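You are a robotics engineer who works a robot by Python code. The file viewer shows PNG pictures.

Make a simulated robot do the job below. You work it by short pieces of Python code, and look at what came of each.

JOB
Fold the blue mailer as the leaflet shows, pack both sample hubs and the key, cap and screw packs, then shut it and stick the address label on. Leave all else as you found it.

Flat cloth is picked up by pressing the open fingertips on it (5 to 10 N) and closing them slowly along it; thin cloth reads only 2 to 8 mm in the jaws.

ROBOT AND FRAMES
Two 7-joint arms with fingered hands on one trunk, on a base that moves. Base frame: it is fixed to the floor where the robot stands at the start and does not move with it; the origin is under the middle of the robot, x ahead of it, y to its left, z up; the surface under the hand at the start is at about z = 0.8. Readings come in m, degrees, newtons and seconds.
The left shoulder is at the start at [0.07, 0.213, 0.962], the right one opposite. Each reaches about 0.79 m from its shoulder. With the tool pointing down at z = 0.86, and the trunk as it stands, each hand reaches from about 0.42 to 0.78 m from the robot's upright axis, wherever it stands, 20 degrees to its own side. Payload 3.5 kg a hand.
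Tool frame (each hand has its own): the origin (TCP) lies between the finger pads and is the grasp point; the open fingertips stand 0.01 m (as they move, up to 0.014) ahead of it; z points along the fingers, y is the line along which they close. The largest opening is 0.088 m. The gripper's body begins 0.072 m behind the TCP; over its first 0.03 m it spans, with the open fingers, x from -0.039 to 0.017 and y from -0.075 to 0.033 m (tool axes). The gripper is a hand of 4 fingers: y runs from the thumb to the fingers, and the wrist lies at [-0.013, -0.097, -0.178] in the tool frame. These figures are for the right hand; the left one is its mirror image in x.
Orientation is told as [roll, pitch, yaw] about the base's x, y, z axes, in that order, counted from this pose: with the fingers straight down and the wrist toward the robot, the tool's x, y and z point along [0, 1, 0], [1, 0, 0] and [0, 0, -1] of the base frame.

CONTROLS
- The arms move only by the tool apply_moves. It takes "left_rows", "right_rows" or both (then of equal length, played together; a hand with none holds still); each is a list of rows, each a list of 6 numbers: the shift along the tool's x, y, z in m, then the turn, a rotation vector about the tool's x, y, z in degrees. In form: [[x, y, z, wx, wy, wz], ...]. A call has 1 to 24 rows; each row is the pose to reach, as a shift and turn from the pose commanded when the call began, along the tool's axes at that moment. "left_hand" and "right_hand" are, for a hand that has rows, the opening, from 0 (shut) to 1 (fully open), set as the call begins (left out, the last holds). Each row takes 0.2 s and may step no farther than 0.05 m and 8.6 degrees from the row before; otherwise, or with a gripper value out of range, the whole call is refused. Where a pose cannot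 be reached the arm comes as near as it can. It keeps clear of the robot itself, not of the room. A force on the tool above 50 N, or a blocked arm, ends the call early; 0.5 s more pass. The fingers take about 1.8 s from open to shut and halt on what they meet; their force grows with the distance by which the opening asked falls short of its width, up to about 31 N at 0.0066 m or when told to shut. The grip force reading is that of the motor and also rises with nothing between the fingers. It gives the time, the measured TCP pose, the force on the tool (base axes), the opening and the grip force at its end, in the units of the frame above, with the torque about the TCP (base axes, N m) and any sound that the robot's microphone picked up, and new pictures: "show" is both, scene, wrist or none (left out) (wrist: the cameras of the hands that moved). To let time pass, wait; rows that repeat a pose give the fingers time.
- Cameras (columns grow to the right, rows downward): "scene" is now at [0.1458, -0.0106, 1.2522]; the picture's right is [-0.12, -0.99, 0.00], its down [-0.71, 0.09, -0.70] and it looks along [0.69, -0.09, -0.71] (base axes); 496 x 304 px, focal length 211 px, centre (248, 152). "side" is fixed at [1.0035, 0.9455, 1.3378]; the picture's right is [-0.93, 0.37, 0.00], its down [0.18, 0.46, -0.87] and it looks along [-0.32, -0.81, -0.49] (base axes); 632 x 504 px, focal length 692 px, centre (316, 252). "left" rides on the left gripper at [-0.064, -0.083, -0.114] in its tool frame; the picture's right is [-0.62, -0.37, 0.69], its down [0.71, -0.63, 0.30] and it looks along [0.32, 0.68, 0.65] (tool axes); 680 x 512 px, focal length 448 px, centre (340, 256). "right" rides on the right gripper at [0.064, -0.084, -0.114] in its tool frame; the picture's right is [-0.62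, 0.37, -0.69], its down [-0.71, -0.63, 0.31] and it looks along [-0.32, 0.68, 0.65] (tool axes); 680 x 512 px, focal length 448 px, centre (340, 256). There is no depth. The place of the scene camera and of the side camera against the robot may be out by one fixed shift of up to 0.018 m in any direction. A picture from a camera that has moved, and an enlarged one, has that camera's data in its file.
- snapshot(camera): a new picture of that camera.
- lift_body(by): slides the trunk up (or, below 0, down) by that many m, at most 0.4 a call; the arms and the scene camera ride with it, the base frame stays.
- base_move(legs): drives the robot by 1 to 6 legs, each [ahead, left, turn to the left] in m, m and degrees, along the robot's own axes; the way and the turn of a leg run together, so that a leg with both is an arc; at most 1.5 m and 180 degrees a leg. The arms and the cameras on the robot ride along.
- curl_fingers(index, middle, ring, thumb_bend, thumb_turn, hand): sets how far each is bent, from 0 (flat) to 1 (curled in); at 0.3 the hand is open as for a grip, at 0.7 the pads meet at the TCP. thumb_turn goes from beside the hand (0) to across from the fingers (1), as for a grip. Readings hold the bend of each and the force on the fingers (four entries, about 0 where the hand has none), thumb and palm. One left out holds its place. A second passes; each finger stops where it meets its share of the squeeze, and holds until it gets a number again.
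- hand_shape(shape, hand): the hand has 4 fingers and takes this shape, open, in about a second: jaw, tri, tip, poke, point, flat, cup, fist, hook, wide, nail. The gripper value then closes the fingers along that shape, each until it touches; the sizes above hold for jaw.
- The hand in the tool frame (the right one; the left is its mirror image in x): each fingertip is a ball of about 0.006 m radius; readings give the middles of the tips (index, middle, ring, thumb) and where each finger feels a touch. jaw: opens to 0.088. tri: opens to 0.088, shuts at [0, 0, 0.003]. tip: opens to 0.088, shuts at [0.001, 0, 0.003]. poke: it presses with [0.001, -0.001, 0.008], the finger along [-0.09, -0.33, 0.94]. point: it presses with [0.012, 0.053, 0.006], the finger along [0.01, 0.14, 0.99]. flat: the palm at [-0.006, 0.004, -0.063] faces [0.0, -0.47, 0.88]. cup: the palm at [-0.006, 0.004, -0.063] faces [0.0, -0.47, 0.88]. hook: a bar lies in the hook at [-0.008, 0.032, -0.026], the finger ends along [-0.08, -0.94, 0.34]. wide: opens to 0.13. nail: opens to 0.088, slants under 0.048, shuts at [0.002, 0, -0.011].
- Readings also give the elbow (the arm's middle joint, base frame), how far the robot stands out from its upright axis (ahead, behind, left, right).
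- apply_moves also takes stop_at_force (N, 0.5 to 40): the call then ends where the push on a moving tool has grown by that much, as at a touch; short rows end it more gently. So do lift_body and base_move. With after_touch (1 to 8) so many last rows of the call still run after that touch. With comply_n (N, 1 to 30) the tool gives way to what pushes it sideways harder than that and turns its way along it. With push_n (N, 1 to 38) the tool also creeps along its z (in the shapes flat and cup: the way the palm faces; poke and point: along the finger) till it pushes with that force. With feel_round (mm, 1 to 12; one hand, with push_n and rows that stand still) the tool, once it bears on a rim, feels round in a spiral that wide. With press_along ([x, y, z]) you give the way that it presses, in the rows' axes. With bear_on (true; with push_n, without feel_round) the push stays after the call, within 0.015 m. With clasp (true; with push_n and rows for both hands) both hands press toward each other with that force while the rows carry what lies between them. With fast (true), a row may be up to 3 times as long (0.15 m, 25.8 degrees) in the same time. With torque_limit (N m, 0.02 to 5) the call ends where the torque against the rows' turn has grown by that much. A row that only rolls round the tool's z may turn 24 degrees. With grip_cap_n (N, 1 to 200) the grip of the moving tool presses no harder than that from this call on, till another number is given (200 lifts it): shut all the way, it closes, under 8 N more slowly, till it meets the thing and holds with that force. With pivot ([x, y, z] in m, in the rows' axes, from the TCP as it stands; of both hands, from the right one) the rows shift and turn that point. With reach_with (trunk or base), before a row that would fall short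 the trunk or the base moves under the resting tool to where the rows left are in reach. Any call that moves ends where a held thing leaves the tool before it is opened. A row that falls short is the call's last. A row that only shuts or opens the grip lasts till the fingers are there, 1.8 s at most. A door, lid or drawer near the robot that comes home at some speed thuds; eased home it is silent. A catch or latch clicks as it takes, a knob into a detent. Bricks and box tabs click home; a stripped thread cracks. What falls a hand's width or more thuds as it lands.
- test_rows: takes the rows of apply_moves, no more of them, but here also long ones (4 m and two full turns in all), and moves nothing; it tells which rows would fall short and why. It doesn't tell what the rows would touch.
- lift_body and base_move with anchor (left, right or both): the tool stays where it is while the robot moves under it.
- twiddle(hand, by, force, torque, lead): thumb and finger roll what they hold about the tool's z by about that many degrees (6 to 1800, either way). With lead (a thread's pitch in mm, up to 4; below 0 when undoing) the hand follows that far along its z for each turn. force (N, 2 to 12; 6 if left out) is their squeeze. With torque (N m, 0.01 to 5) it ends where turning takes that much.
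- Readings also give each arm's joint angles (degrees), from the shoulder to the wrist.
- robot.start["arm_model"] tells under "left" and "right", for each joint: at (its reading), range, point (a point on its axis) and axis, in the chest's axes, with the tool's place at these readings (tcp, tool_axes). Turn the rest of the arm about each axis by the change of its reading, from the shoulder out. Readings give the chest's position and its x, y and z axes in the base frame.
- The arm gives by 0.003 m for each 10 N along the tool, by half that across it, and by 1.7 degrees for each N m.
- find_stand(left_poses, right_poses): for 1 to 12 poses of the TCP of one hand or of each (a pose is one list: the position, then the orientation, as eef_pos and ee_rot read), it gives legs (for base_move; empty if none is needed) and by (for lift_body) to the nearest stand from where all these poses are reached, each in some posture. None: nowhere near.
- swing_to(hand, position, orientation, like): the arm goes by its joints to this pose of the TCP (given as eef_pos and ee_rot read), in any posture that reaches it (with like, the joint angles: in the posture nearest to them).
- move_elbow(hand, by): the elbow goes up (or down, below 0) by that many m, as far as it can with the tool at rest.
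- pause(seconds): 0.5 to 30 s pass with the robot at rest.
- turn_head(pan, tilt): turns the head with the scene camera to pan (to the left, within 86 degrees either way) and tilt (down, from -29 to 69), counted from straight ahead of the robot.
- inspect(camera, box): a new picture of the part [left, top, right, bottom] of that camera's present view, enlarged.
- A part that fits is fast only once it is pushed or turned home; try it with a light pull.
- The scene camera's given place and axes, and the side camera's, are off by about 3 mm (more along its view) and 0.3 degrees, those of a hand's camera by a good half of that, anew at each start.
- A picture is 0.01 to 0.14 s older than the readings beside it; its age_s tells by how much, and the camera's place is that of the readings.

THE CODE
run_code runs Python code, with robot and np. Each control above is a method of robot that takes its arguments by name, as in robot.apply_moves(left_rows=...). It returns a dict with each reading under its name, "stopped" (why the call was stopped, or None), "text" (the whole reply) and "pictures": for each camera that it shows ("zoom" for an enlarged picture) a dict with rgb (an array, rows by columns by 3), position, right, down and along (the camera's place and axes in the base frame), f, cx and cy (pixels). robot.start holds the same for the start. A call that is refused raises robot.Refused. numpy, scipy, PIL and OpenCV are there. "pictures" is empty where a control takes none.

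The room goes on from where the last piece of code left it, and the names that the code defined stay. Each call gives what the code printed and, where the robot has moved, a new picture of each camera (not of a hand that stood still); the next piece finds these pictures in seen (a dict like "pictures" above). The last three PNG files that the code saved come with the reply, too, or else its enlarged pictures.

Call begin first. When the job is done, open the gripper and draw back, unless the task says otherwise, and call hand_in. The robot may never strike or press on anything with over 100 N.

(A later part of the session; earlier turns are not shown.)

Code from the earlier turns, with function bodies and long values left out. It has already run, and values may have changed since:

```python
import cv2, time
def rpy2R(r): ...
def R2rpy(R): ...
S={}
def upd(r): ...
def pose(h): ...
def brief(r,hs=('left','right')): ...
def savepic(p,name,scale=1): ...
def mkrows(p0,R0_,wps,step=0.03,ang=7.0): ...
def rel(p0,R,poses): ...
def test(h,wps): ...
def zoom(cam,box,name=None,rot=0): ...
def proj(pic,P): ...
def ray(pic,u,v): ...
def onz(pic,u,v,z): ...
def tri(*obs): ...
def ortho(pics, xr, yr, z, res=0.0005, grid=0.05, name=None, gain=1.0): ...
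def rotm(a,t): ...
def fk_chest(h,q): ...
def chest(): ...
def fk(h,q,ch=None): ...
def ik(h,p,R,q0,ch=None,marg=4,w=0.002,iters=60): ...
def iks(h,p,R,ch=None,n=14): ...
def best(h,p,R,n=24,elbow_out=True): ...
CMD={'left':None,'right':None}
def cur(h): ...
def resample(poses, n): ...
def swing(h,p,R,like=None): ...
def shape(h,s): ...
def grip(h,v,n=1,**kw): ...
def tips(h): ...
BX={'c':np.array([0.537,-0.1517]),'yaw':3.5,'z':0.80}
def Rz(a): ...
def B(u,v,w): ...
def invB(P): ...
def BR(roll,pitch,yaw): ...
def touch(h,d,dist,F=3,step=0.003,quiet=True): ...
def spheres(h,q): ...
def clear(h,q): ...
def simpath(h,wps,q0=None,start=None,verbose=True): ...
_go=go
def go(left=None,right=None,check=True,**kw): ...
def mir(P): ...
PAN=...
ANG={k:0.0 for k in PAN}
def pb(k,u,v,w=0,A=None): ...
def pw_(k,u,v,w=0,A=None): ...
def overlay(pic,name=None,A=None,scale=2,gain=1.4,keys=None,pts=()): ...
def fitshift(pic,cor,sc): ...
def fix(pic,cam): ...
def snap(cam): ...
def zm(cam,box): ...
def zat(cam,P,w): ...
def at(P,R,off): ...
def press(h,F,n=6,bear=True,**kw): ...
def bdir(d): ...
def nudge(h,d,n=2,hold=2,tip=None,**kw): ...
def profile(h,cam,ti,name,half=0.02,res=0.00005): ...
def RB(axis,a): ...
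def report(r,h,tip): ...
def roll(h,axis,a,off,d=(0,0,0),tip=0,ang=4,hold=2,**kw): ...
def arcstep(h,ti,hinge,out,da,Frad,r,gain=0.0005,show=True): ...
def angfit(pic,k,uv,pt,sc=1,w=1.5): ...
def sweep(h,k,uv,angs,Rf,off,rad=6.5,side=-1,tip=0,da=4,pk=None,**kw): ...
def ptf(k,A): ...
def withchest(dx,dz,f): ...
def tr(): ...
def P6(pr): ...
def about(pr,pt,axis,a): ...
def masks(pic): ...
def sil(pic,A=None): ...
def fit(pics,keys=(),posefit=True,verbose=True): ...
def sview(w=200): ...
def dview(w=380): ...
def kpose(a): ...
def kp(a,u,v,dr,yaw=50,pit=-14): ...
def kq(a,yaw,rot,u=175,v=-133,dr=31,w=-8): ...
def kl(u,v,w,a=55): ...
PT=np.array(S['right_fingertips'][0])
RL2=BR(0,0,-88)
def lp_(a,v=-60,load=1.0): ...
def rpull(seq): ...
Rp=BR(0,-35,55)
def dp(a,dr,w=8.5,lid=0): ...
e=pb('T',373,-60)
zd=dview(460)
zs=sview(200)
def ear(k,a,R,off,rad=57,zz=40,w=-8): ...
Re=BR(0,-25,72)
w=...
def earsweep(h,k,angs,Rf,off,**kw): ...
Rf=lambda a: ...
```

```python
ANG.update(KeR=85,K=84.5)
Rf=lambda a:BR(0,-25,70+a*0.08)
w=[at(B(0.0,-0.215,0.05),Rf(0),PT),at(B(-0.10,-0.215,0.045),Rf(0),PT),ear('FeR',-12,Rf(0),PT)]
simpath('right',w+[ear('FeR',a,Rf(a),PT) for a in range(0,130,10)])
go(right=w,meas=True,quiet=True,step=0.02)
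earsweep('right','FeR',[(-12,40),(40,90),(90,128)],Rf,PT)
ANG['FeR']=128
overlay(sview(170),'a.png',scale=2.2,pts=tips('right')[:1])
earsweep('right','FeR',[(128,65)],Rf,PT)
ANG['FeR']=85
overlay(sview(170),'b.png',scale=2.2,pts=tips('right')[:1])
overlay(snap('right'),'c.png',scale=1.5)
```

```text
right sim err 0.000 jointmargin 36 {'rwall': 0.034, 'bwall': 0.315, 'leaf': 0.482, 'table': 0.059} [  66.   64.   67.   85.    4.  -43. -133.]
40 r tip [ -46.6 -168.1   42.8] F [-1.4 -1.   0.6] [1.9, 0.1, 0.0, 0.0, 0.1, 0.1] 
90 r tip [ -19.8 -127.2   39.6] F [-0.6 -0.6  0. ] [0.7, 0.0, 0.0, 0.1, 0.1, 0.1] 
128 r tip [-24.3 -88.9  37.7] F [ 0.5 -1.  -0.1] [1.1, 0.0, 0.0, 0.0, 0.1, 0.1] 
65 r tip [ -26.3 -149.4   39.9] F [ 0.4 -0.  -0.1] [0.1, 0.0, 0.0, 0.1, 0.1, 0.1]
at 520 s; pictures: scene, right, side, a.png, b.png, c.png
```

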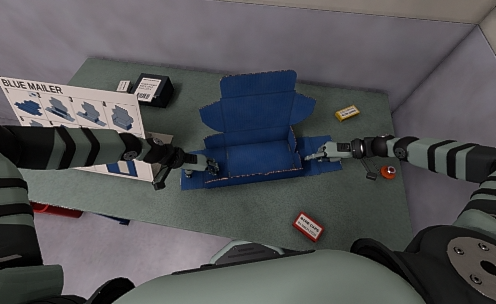

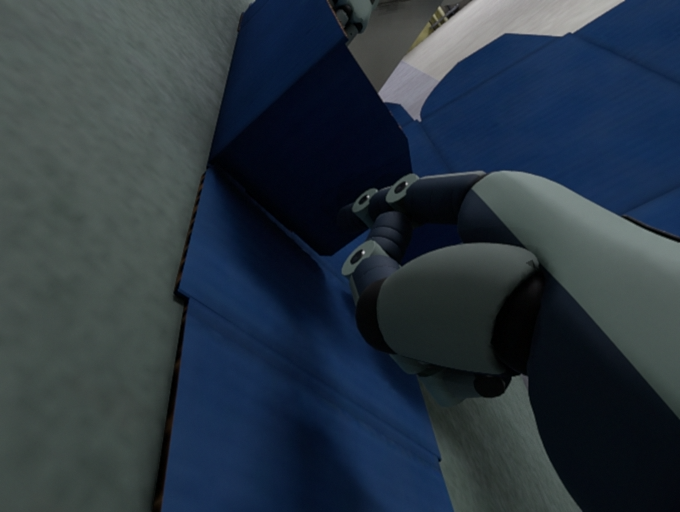

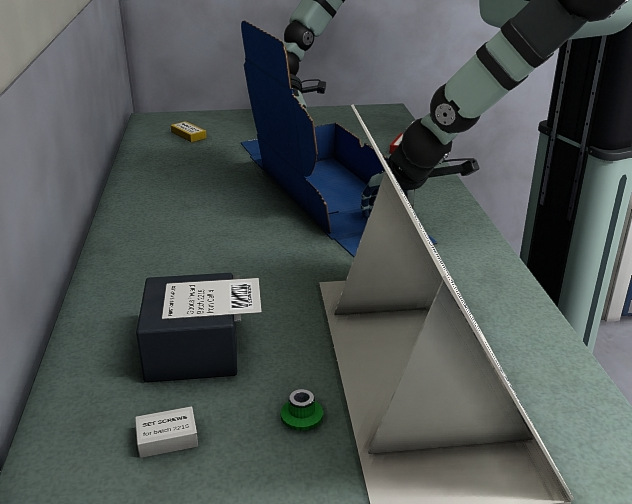

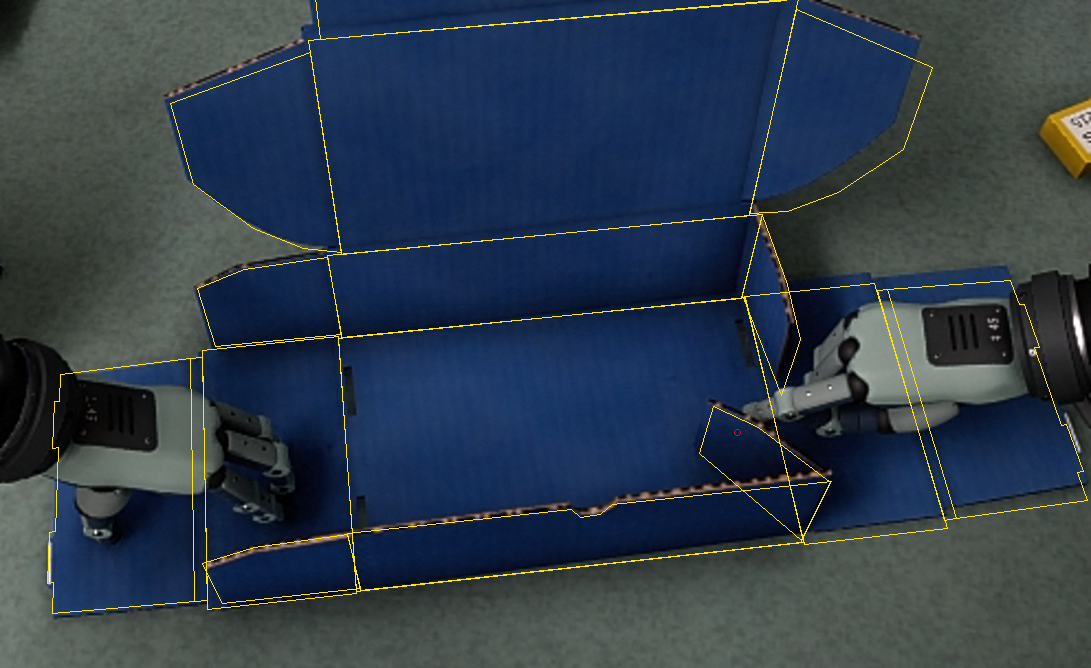

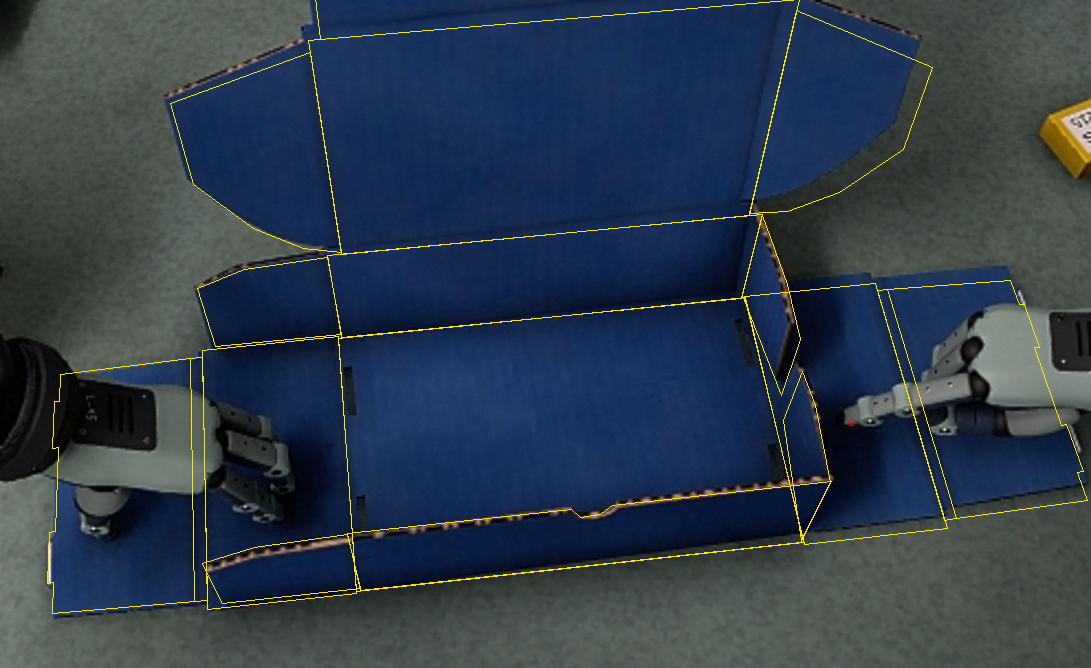

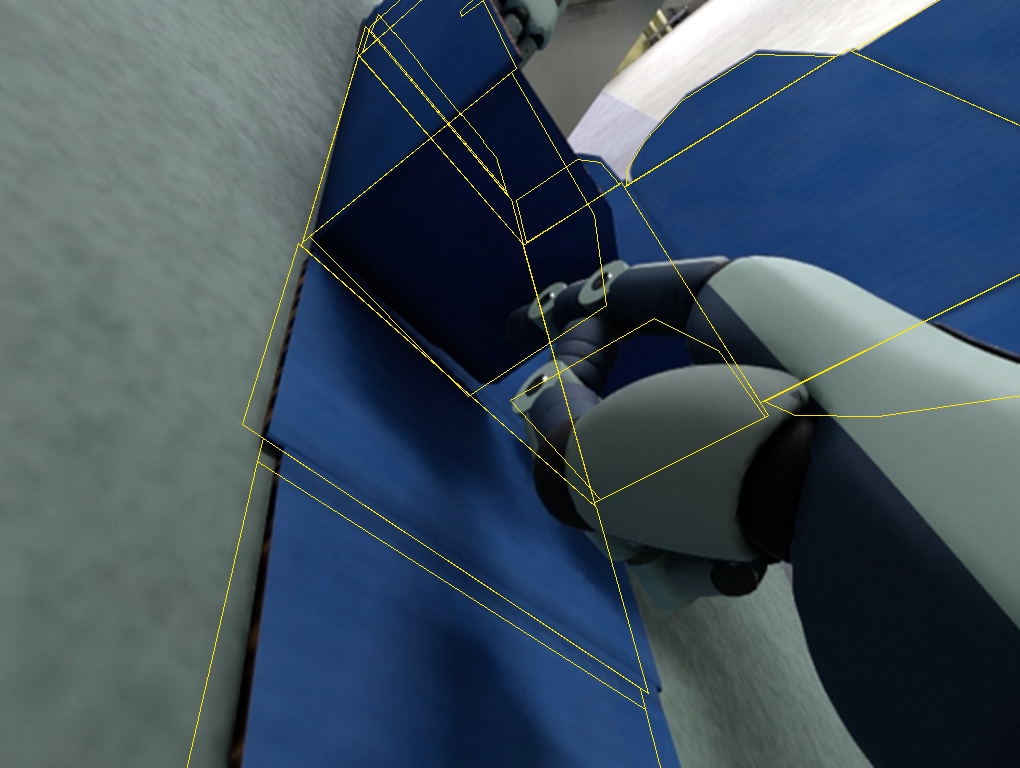

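```python
RR=BR(0,0,85)
go(right=[at(B(-0.025,-0.17,0.13),BR(0,-15,70),PT)],meas=True,quiet=True)
shape('right','jaw');grip('right',0.7,3)
go(right=[(B(-0.01,-0.10,0.14),RR),(B(-0.005,-0.01,0.12),RR),(B(-0.005,-0.01,0.022),RR)],meas=True,quiet=True)
touch('right',[0,0,-1],0.02,F=2.5,step=0.002)
press('right',15,n=8)
go(left=[(B(-0.032,0.205,0.06),RL2),(B(-0.04,0.20,0.13),BR(-10,0,-40))],meas=True,quiet=True)
shape('left','poke');grip('left',0,2);print(S['left_fingertips']);PK=np.array(S['left_fingertips'][0])
zd=dview(460);zs=sview(200);fit([zd,zs],['K'])
overlay(zs,'b.png',scale=2.2)
Rl=BR(-22,0,-15)
simpath('left',[at(B(0.03,0.215,0.10),Rl,PK),at(B(0.10,0.212,0.055),Rl,PK)]+[ear('KeL',a,Rl,PK,rad=62,zz=50) for a in range(-10,130,10)])
simpath('left',[at(B(-0.1,0.215,0.10),Rl,PK)]+[ear('FeL',a,Rl,PK,rad=62,zz=50) for a in range(-10,130,10)])
```

```text
t 531.6 stopped: None
  right [0.5425, -0.1645, 0.812] [-0.1, 0.2, 86.7] F [-1.3, -3.2, 14.1] gap 0.0484 ff [6.2, 0.0, 0.0, 0.0, 8.0, 0.0] q [76.1, 40.4, 69.6, 93.4, 30.0, -7.9, -122.9]
   right joints allow a turn about the tool's z of: [90.0, -120.0] | stops so far: 1
[[-0.0023, 0.0003, 0.0015], [0.0082, -0.0029, -0.0386], [0.0211, -0.006, -0.0455], [-0.0046, -0.0021, -0.035]]
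fit c [ 0.5498 -0.1563] yaw 3.07 {'K': 83.0} cost 3446
left sim err 0.000 jointmargin 22 {'rwall': 0.642, 'bwall': 0.354, 'leaf': 0.003, 'table': 0.086} [ 88.  27.  54. 104.  14.  29. -37.]
left sim err 0.000 jointmargin 6 {'rwall': 0.629, 'bwall': 0.442, 'leaf': 0.121, 'table': 0.087} [ 86.  29.  53. 112.  12.  37. -39.]
at 537 s; pictures: scene, right, left, side, b.png
```

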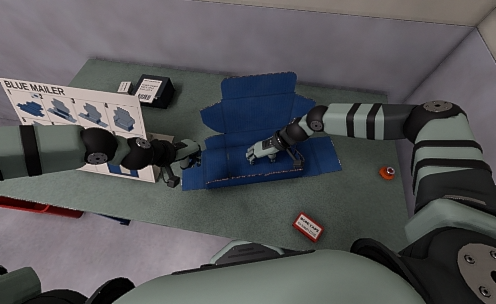

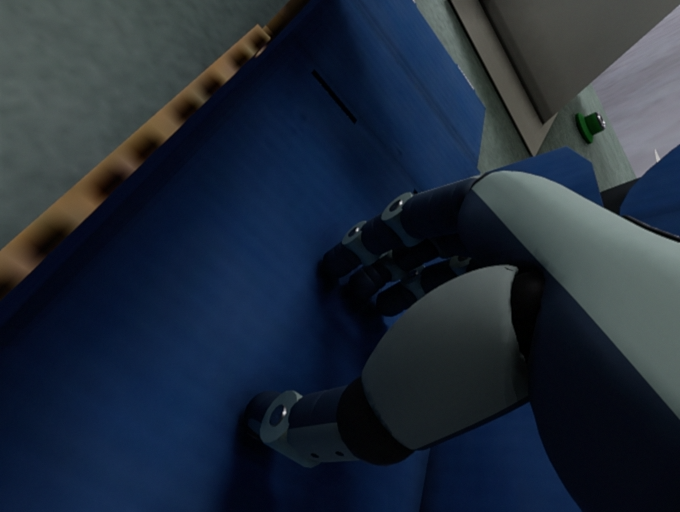

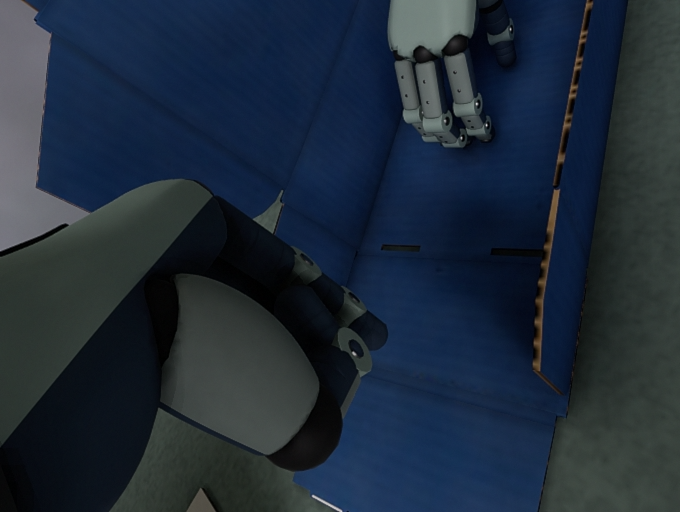

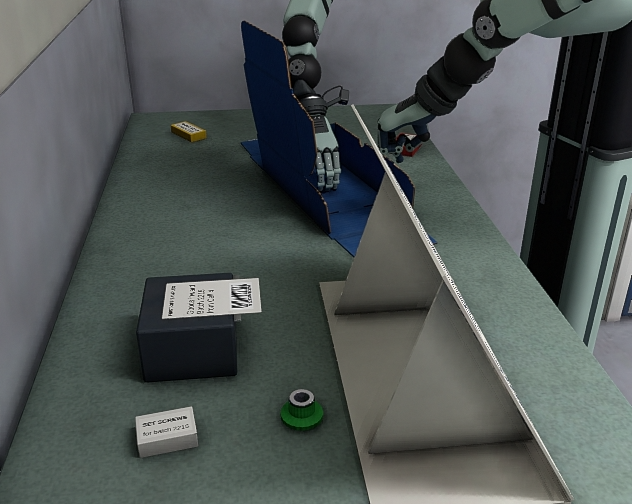

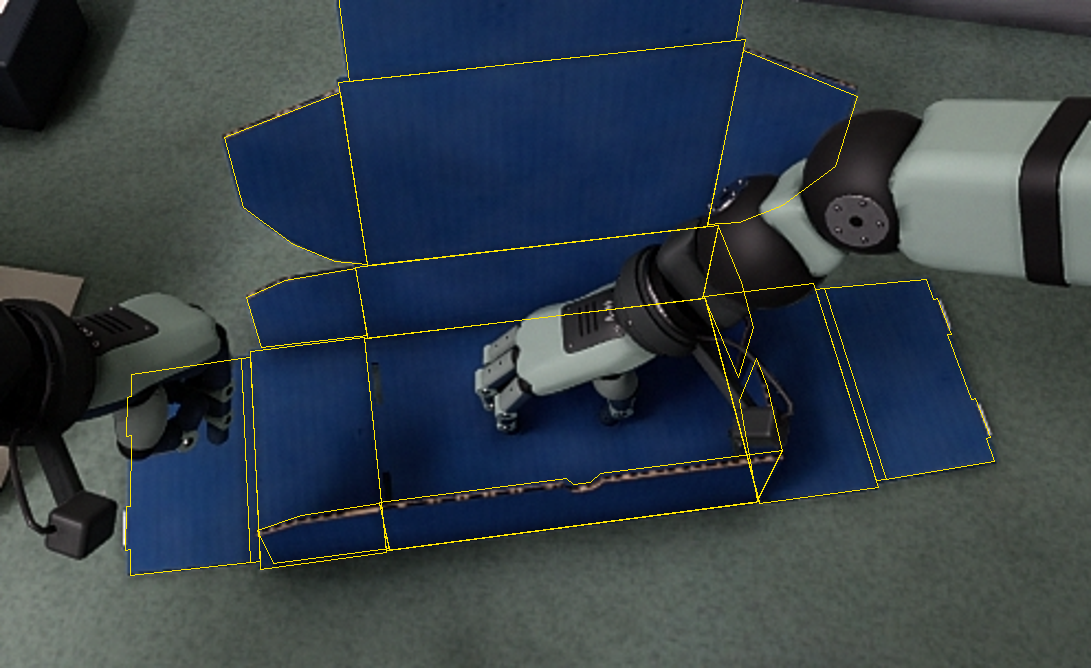

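```python
press('right',8,n=5,bear=False)
p,R=pose('right');d=np.array([0.0,-0.08,0]);print(simpath('right',[(p+d,R)]))
r=go(right=[(p+d,R)],step=0.006,hold=1,push_n=8,bear_on=True,meas=True)
press('right',15,n=5)
BX['c']=BX['c']+d[:2]
r=upd(robot.turn_head(pan=-14,tilt=62))
zd=dview(460);zs=sview(200);fit([zd,zs],['K'])
overlay(zs,'b.png',scale=2.2)
print(clear('right',S['right_joint angles']))
Rl=BR(-22,0,-15)
simpath('left',[at(B(0.03,0.215,0.10),Rl,PK),at(B(0.10,0.212,0.055),Rl,PK)]+[ear('KeL',a,Rl,PK,rad=62,zz=50) for a in range(-10,130,10)])
```

```text
t 538.1 stopped: None
  right [0.5438, -0.1626, 0.813] [0.0, -0.1, 86.6] F [-0.5, 1.8, 8.8] gap 0.058 ff [2.3, 1.3, 0.0, 0.0, 5.2, 0.0] q [75.9, 40.6, 69.4, 93.6, 29.4, -7.8, -123.1]
   right joints allow a turn about the tool's z of: [90.0, -120.0] | stops so far: 1
right sim err 0.000 jointmargin 42 {'rwall': 0.162, 'bwall': 0.339, 'leaf': 0.348, 'table': 0.058} [  77.   50.   67.   93.   30.  -15. -130.]
(np.float64(2.9854943700478363e-05), {'rwall': np.float64(0.1618074020878948), 'bwall': np.float64(0.3390755983788231), 'leaf': np.float64(0.3478568183226649), 'table': np.float64(0.058016778246887585)}, array([  77.4862,   50.3911,   66.8617,   93.0255,   29.768 ,  -15.2695, -130.3566]))
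t 541.5 stopped: None
  right [0.5431, -0.244, 0.8135] [0.0, -0.3, 86.8] F [0.6, 2.9, 6.4] gap 0.061 ff [0.0, 3.7, 0.0, 0.0, 3.5, 0.1] q [78.6, 50.6, 64.9, 93.5, 28.3, -15.7, -130.1]
   right joints allow a turn about the tool's z of: [90.0, -120.0] | stops so far: 1
t 542.7 stopped: None
  right [0.5432, -0.242, 0.8122] [-0.2, -0.2, 86.9] F [-0.1, 1.6, 13.4] gap 0.0607 ff [3.4, 4.1, 0.0, 0.1, 6.2, 0.0] q [78.6, 50.2, 64.7, 93.1, 28.2, -15.8, -130.1]
   right joints allow a turn about the tool's z of: [90.0, -120.0] | stops so far: 1
fit c [ 0.5506 -0.1579] yaw 3.11 {'K': 83.0} cost 2444
{'rwall': np.float64(0.16332268431890562), 'bwall': np.float64(0.3414726782510001), 'leaf': np.float64(0.39822327990438966), 'table': np.float64(0.0572923386999207)}
left sim err 0.000 jointmargin 22 {'rwall': 0.64, 'bwall': 0.353, 'leaf': 0.004, 'table': 0.086} [ 88.  27.  54. 104.  14.  29. -37.]
at 544 s; pictures: scene, right, side, b.png
```

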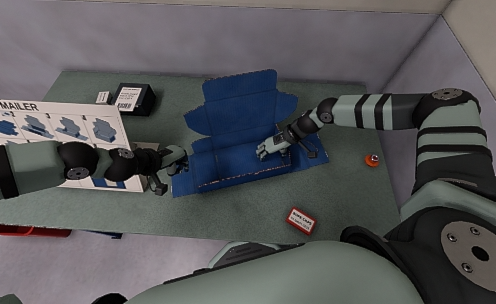

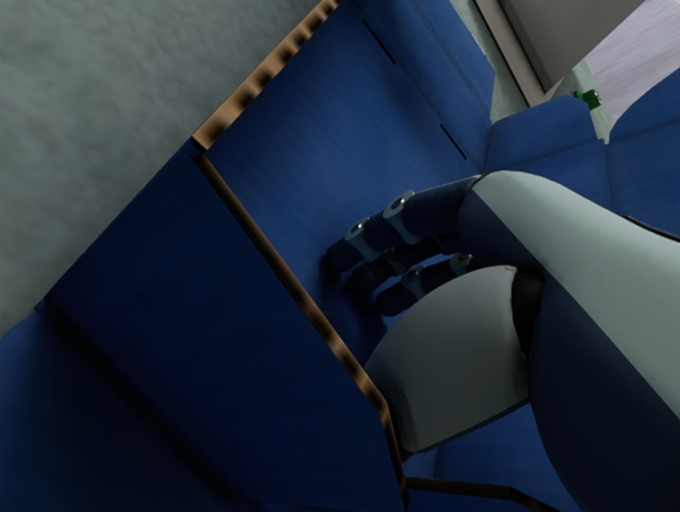

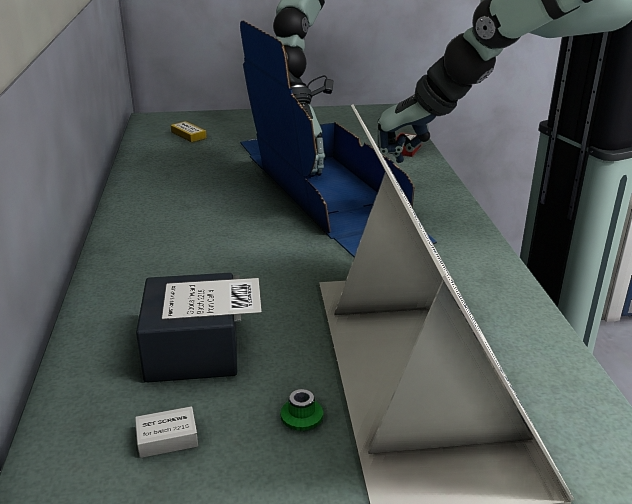

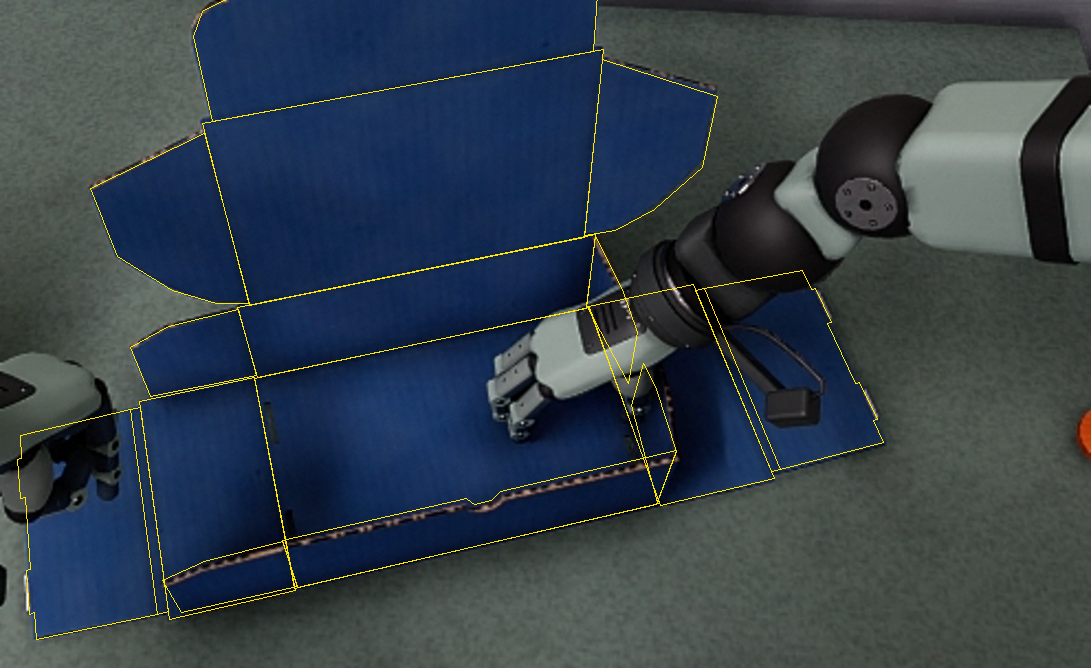

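```python
p,R=pose('right')
go(right=[(p+[0,0,0.012],R),(B(-0.005,-0.02,0.025),RR),(B(-0.005,-0.02,0.019),RR)],meas=True,quiet=True,step=0.015)
touch('right',[0,0,-1],0.015,F=2.5,step=0.002);press('right',13,n=7)
def handsph(h,p,R,tp=None):
    tp=np.array(S[h+'_fingertips'] if tp is None else tp,float);sx=1 if h=='right' else -1;m=np.array([sx,1,1]);o=[]
    for i,x in enumerate((0.009,-0.009,-0.027)):
        M=np.array([x*sx,0.024+(0.004 if i==1 else 0),-0.083+(0.002 if i==1 else 0)]);T=tp[i];L1,L2=0.046,0.040
        d=T-M;D=min(np.linalg.norm(d),L1+L2-1e-4);e=d/np.linalg.norm(d)
        L2=L2 if D>0.06 else 0.032
        a=np.clip((L1*L1-L2*L2+D*D)/(2*D),-L1,L1);n=np.array([0,e[2],-e[1]]);n/=np.linalg.norm(n)
        K=M+e*a+n*np.sqrt(max(L1*L1-a*a,0))
        o+=[(M+(K-M)*t,0.0075,'f%d'%i) for t in(0,.33,.66,1)]+[((K+T)/2+n*0.003,0.0065,'f%d'%i),(T,0.006,'t%d'%i)]
    M=np.array([0.002*sx,-0.02,-0.098]);T=tp[3];d=T-M;D=min(np.linalg.norm(d),0.1119);e=d/np.linalg.norm(d);L1,L2=0.088,0.024
    if D<0.085: L1,L2=0.06,0.04
    a=np.clip((L1*L1-L2*L2+D*D)/(2*D),-L1,L1);n=np.array([0,-e[2],e[1]]);n/=np.linalg.norm(n);K=M+e*a+n*np.sqrt(max(L1*L1-a*a,0))
    o+=[(M+(K-M)*t,r_,'th') for t,r_ in((0.1,.014),(.3,.014),(.5,.011),(.75,.008),(1,.0078))]+[((K+T)/2,0.007,'th'),(T,0.0065,'t3')]
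    for x in(0.002,-0.022):
        for y,z,r_ in((0.016,-0.090,0.014),(-0.002,-0.099,0.016),(-0.022,-0.111,0.018)): o.append((np.array([x*sx,y,z]),r_,'palm'))
    o+=[(np.array([-0.012,-0.055,-0.128])*m,0.032,'ring'),(np.array([-0.013,-0.075,-0.15])*m,0.033,'ring'),(np.array([-0.013,-0.097,-0.178])*m,0.038,'wrist'),
        (np.array([0.068,-0.091,-0.121])*m,0.017,'cam'),(np.array([0.04,-0.075,-0.127])*m,0.011,'cam')]
    return [(p+R@c,r_,nm) for c,r_,nm in o]
def boxdist(C,A=None,skip=()):
    AA={**ANG,**(A or {})};Cb=invB(C)-[0,0,0.0015];out={}
    for k in PAN:
        if k in skip: continue
        R,t=ptf(k,AA);L=(Cb-t)@R*1000;cnt=np.array(PAN[k][2],np.float32)
        d2=np.array([max(0,-cv2.pointPolygonTest(cnt,(float(a),float(b)),True)) for a,b,_ in L])
        out[k]=np.hypot(d2,np.maximum(np.abs(L[:,2])-1.5,0))/1000
    return out
def handclr(h,pr,A=None,ignore=(),skip=(),tp=None,n=3):
    sp=[s for s in handsph(h,pr[0],pr[1],tp) if s[2] not in ignore];C=np.array([s[0] for s in sp]);r_=np.array([s[1] for s in sp])
    res={}
    for k,d in boxdist(C,A,skip).items():
        d=d-r_;i=int(np.argmin(d));res[k]=(round(float(d[i])*1000),sp[i][2])
    d=C[:,2]-0.80-r_;i=int(np.argmin(d));res['table']=(round(float(d[i])*1000),sp[i][2])
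    return sorted([(v[0],k,v[1]) for k,v in res.items()])[:n]
for ro,pi_,ya in((-22,0,-15),(-15,-10,0),(-18,-15,5),(-14,-20,0),(-20,-20,10)):
    Rl=BR(ro,pi_,ya);print(ro,pi_,ya)
    w=[at(B(0.03,0.207,0.08),Rl,PK),at(B(0.10,0.205,0.05),Rl,PK)]+[ear('KeL',a,Rl,PK,rad=63,zz=46) for a in range(-10,130,10)]
    simpath('left',w)
    print('  ',[handclr('left',ear('KeL',a,Rl,PK,rad=63,zz=46),{'KeL':max(a,0)},ignore=('t0',),n=2) for a in(-10,20,60,128)])
overlay(sview(170),'b.png',scale=2.2,pts=[s[0] for s in handsph('right',*pose('right'))])
```

```text
!! stop/short
t 544.8 stopped: stopped in row 3 (right hand): the held thing left the tool; the commanded pose is now the measured one
  right [0.542, -0.2398, 0.8185] [0.3, 0.1, 86.7] F [-0.6, 0.6, 0.0] gap 0.061 ff [0.0, 0.1, 0.0, 0.0, 0.0, 0.0] q [80.2, 50.4, 64.0, 94.9, 28.6, -14.9, -128.6]
   right joints allow a turn about the tool's z of: [90.0, -120.0] | stops so far: 1 | stopped in row 3 (right hand): the held thing left the tool; the commanded pose is now the measured one
t 548.3 stopped: None
  right [0.5418, -0.2386, 0.8118] [-0.1, -0.2, 86.7] F [-1.8, -1.3, 12.3] gap 0.0612 ff [0.3, 7.6, 0.1, 0.1, 4.4, 0.1] q [79.4, 49.7, 63.4, 93.6, 27.1, -15.4, -129.1]
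   right joints allow a turn about the tool's z of: [90.0, -120.0] | stops so far: 1
-22 0 -15
left sim err 0.000 jointmargin 23 {'rwall': 0.64, 'bwall': 0.353, 'leaf': 0.009, 'table': 0.083} [ 87.  27.  54. 104.  13.  30. -38.]
   [[(16, 'KeL', 'th'), (25, 'DL', 'palm')], [(9, 'KeL', 'f0'), (17, 'DL', 'f0')], [(7, 'KeL', 'f0'), (23, 'DL', 'f1')], [(-3, 'KeL', 'f0'), (18, 'DL', 'f2')]]
-15 -10 0
left sim err 0.000 jointmargin 19 {'rwall': 0.596, 'bwall': 0.373, 'leaf': 0.055, 'table': 0.087} [ 78.  24.  64. 109.  25.  61. -31.]
   [[(11, 'KeL', 't3'), (13, 'DL', 'palm')], [(5, 'KeL', 'f0'), (18, 'DL', 'f0')], [(5, 'KeL', 'f0'), (37, 'DL', 'f1')], [(1, 'KeL', 'f0'), (30, 'DL', 'f1')]]
-18 -15 5
left sim err 0.000 jointmargin 19 {'rwall': 0.59, 'bwall': 0.378, 'leaf': 0.062, 'table': 0.084} [ 71.  26.  62. 110.  -3.  70. -53.]
   [[(9, 'KeL', 't3'), (17, 'DL', 'palm')], [(4, 'KeL', 'f0'), (27, 'DL', 'f0')], [(5, 'KeL', 'f0'), (43, 'DL', 'f1')], [(3, 'KeL', 'f0'), (35, 'DL', 'f1')]]
-14 -20 0
left sim err 0.000 jointmargin 18 {'rwall': 0.588, 'bwall': 0.379, 'leaf': 0.064, 'table': 0.085} [ 71.  24.  54. 109. -27.  70. -75.]
   [[(8, 'KeL', 't3'), (11, 'DL', 'f0')], [(2, 'KeL', 'f0'), (29, 'DL', 'f0')], [(4, 'KeL', 'f0'), (41, 'DL', 'f1')], [(3, 'KeL', 'f0'), (38, 'DL', 'f1')]]
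-20 -20 10
left sim err 0.000 jointmargin 18 {'rwall': 0.582, 'bwall': 0.381, 'leaf': 0.072, 'table': 0.081} [ 70.  20.  50. 107. -41.  76. -76.]
   [[(7, 'KeL', 't3'), (18, 'DL', 'f0')], [(3, 'KeL', 'f0'), (36, 'DL', 'f0')], [(5, 'KeL', 'f0'), (45, 'FeL', 'th')], [(5, 'KeL', 'f0'), (36, 'F', 'ring')]]
at 548 s; pictures: scene, right, side, b.png
```

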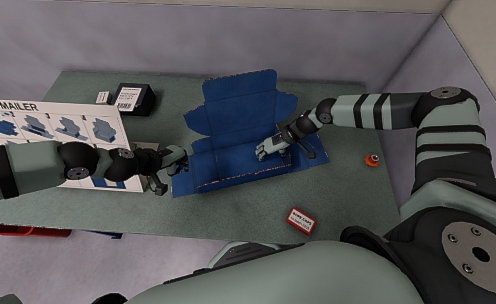

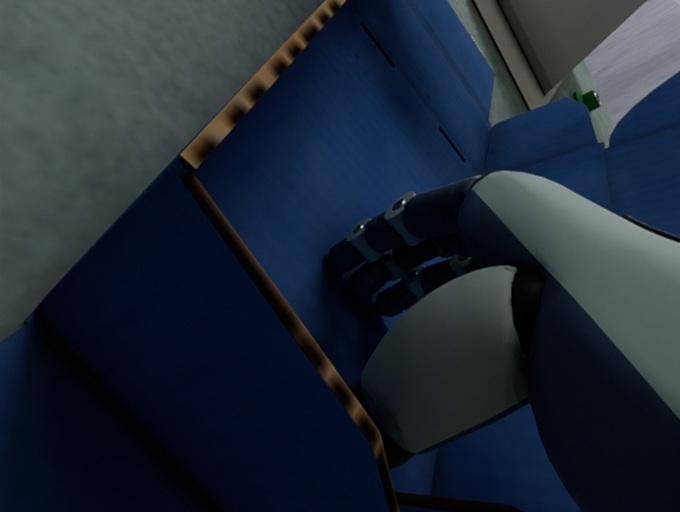

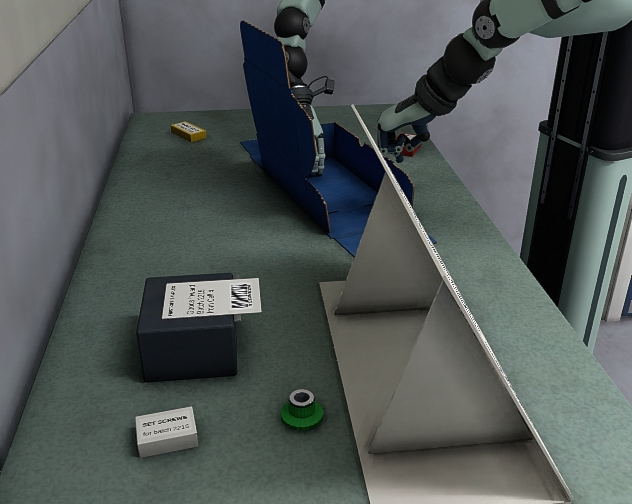

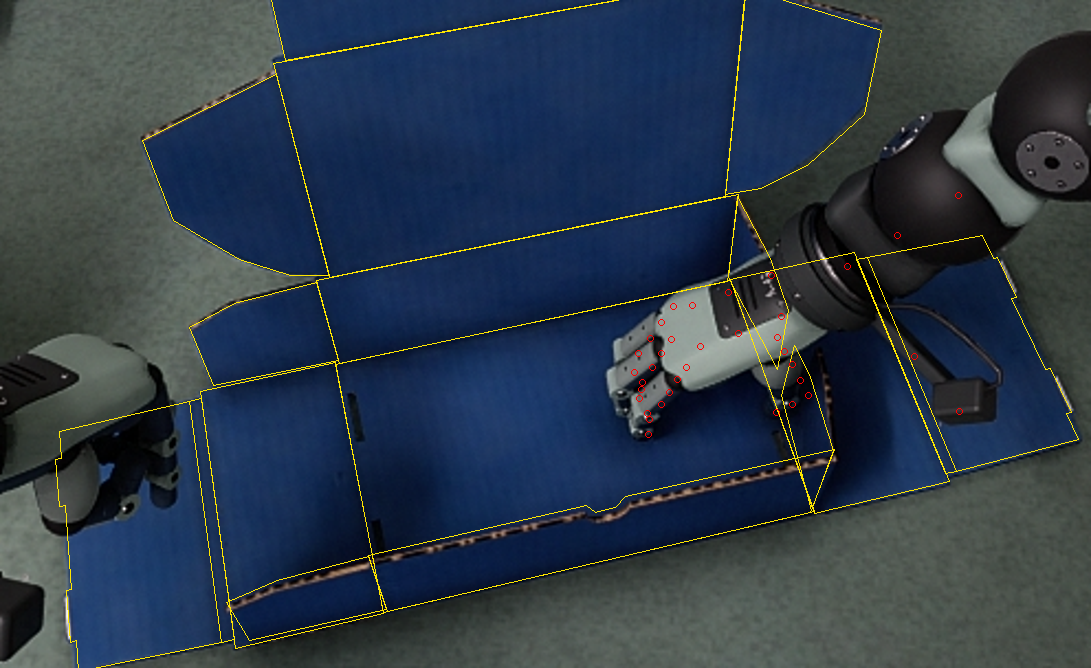

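```python
def unpress(h,dz=0.015):
    CMD[h]=None;p,R=pose(h);tgt=(p+[0,0,dz],R)
    for i in range(2):
        r=_go(**{h:[tgt]},step=0.005,quiet=True,meas=True)
        if not r['stopped']:break
def hold(h,u,v,R,F=14,via=()):
    go(**{h:list(via)+[(B(u,v,0.03),R),(B(u,v,0.019),R)]},meas=True,quiet=True,step=0.02)
    touch(h,[0,0,-1],0.016,F=2.5,step=0.002);press(h,F,n=7)
unpress('right');hold('right',-0.005,-0.02,RR,13)
Rl=BR(-18,-15,5)
go(left=[at(B(0.03,0.209,0.10),Rl,PK),at(B(0.06,0.209,0.055),Rl,PK),at(B(0.105,0.207,0.05),Rl,PK),ear('KeL',-10,Rl,PK,rad=62,zz=46)],meas=True,quiet=True,step=0.02)
overlay(snap('left'),'a.png',scale=1.5,pts=tips('left')[:1])
earsweep('left','KeL',[(-10,40),(40,90),(90,128),(128,68)],lambda a:Rl,PK,rad=60,zz=46)
ANG.update(KeL=85,FeR=70)
overlay(sview(170),'b.png',scale=2.2,pts=tips('left')[:1])
```

```text
t 554.9 stopped: None
  right [0.5466, -0.1761, 0.8127] [-0.1, -0.5, 86.9] F [-2.6, -1.3, 14.8] gap 0.0618 ff [0.0, 9.8, 0.0, 0.0, 5.7, 0.1] q [78.4, 41.4, 65.5, 93.1, 26.8, -10.4, -122.9]
   right joints allow a turn about the tool's z of: [90.0, -120.0] | stops so far: 1
40 l tip [ 50.1 170.3  54. ] F [ 0.7  0.7 -0.5] [1.1, 0.0, 0.0, 0.0, 0.1, 0.1] 
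90 l tip [ 11.7 126.6  59. ] F [0.8 0.8 0.2] [0.6, 0.1, 0.0, 0.1, 0.1, 0.0] 
128 l tip [22.9 89.4 57.2] F [-0.4  0.7  0.2] [0.6, 0.0, 0.0, 0.0, 0.0, 0.0] 
68 l tip [ 30.4 150.6  53.2] F [-0.1  0.1  0.2] [0.0, 0.0, 0.1, 0.1, 0.0, 0.1]
at 568 s; pictures: scene, right, left, side, a.png, b.png
```

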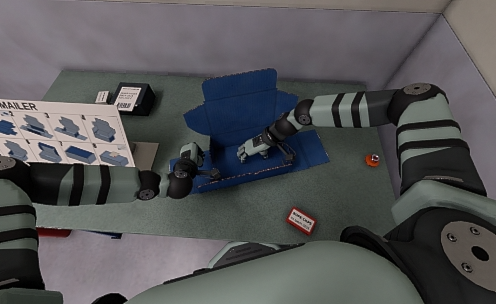

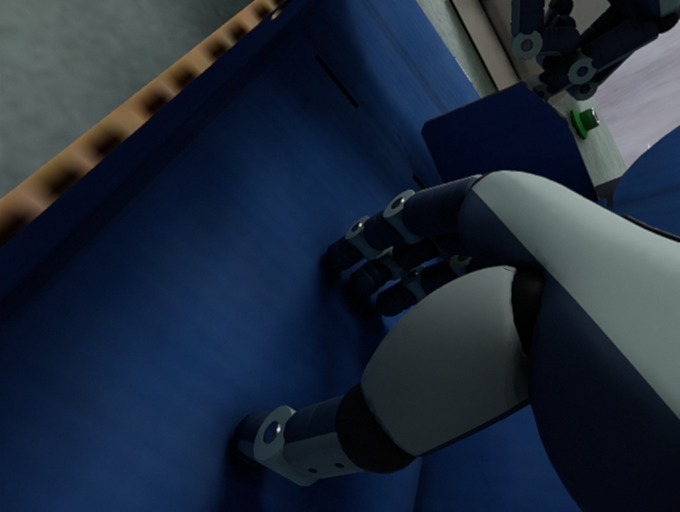

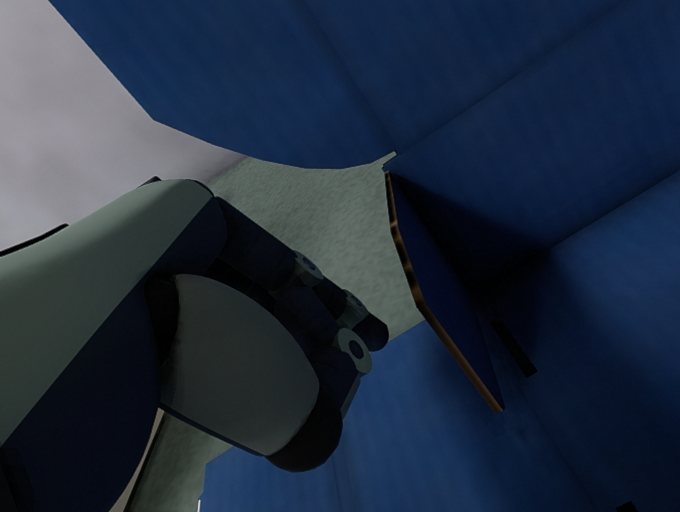

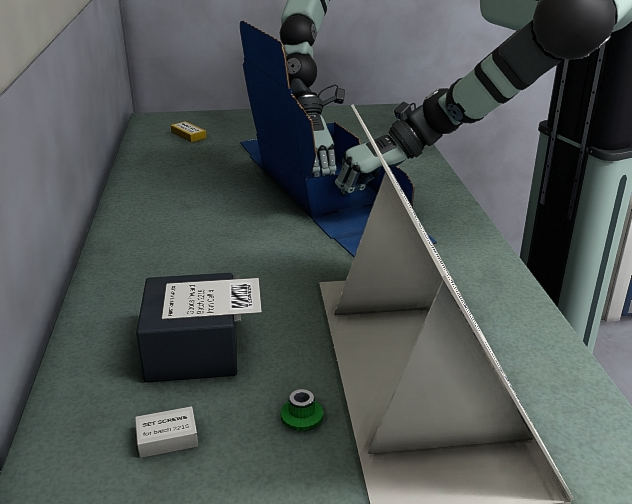

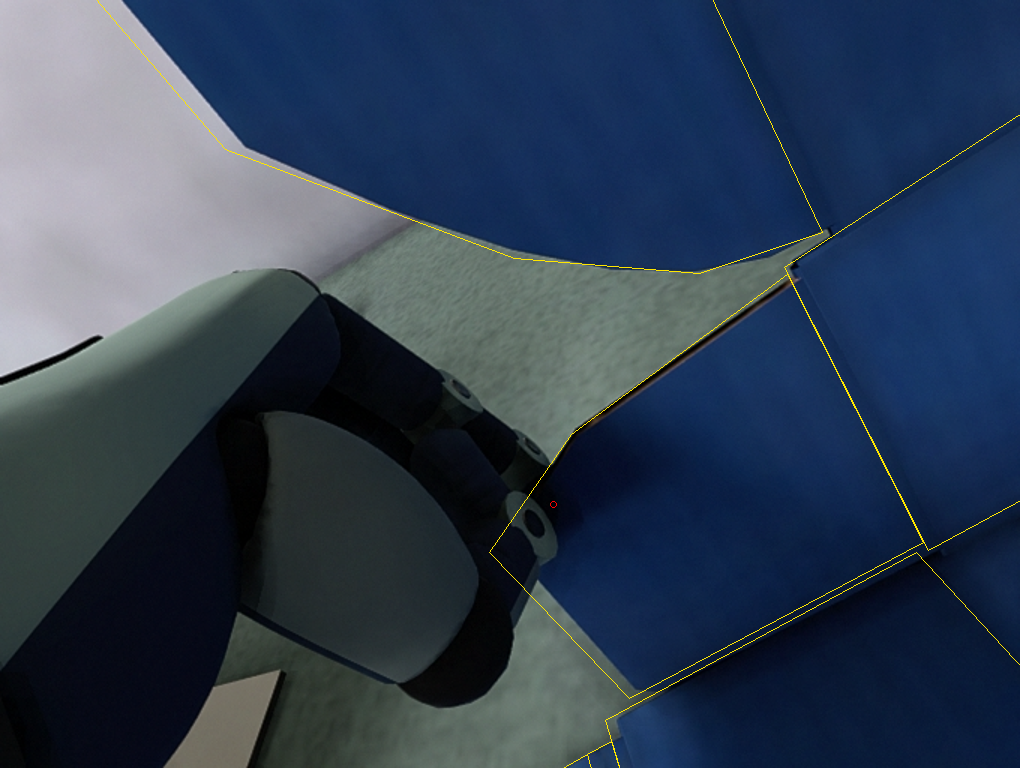

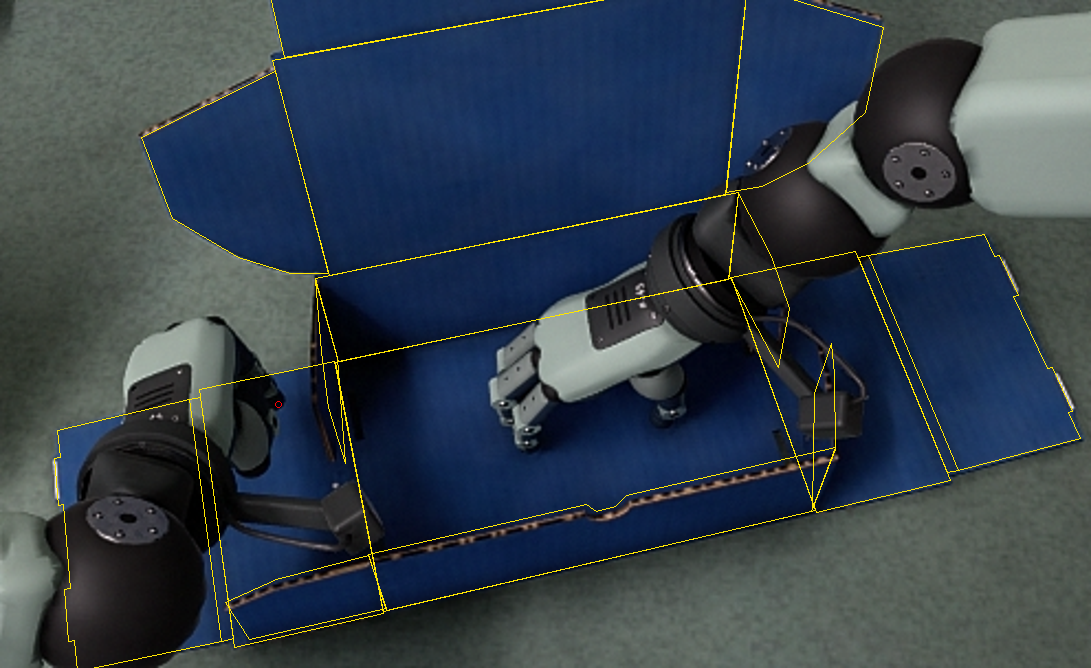

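```python
ANG.update(KeL=79,FeR=78,F=89)
Rl2=BR(0,-18,-70)
w=[at(B(0.0,0.205,0.075),BR(-10,-15,-30),PK),at(B(-0.05,0.212,0.06),Rl2,PK),at(B(-0.10,0.212,0.05),Rl2,PK),ear('FeL',-14,Rl2,PK,rad=60,zz=44)]
print([handclr('left',x,ignore=(),n=1) for x in mkrows(*pose('left'),w,0.02)])
print([handclr('left',ear('FeL',a,Rl2,PK,rad=60,zz=44),{'FeL':max(a,0)},ignore=('t0',),n=2) for a in(-10,20,60,90,128)])
simpath('left',w+[ear('FeL',a,Rl2,PK,rad=60,zz=44) for a in range(0,130,10)])
go(left=w,meas=True,quiet=True,step=0.02)
earsweep('left','FeL',[(-14,40),(40,90),(90,130),(130,65)],lambda a:Rl2,PK,rad=60,zz=44)
ANG.update(FeL=85)
overlay(sview(170),'b.png',scale=2.2,pts=tips('left')[:1])
```

```text
[[(22, 'KeL', 't0')], [(32, 'KeL', 't0')], [(42, 'KeL', 't0')], [(53, 'KeL', 't0')], [(64, 'IL', 't0')], [(61, 'IL', 't0')], [(58, 'FeL', 't0')], [(50, 'FeL', 't0')], [(43, 'FeL', 't0')], [(36, 'FeL', 't0')], [(29, 'FeL', 't0')], [(18, 'FeL', 't0')], [(15, 'FeL', 'f0')], [(21, 'FeL', 'f0')], [(14, 'FeL', 't0')], [(9, 'FeL', 'f1')]]
[[(8, 'FeL', 'f1'), (40, 'F', 'f1')], [(-1, 'FeL', 'f0'), (49, 'F', 'f1')], [(-3, 'FeL', 'f0'), (27, 'KeL', 'f2')], [(-4, 'FeL', 'f0'), (16, 'KeL', 'f2')], [(-3, 'FeL', 'f0'), (29, 'KeL', 't2')]]
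left sim err 0.000 jointmargin 24 {'rwall': 0.656, 'bwall': 0.445, 'leaf': 0.083, 'table': 0.091} [ 94.  23.  29. 104. -25.   8. -95.]
40 l tip [-47.  170.5  49. ] F [-1.1  0.8 -0.2] [1.0, 0.0, 0.0, 0.0, 0.0, 0.1] 
90 l tip [-16.8 124.6  47.7] F [-0.4  0.7  0.1] [0.8, 0.1, 0.0, 0.0, 0.0, 0.0] 
130 l tip [-23.6  85.2  49. ] F [-0.   0.7  0.2] [1.0, 0.1, 0.1, 0.1, 0.0, 0.0] 
65 l tip [-25.5 149.5  47.9] F [-0.2 -0.2  0.1] [0.0, 0.1, 0.0, 0.0, 0.0, 0.1]
at 581 s; pictures: scene, right, left, side, b.png
```

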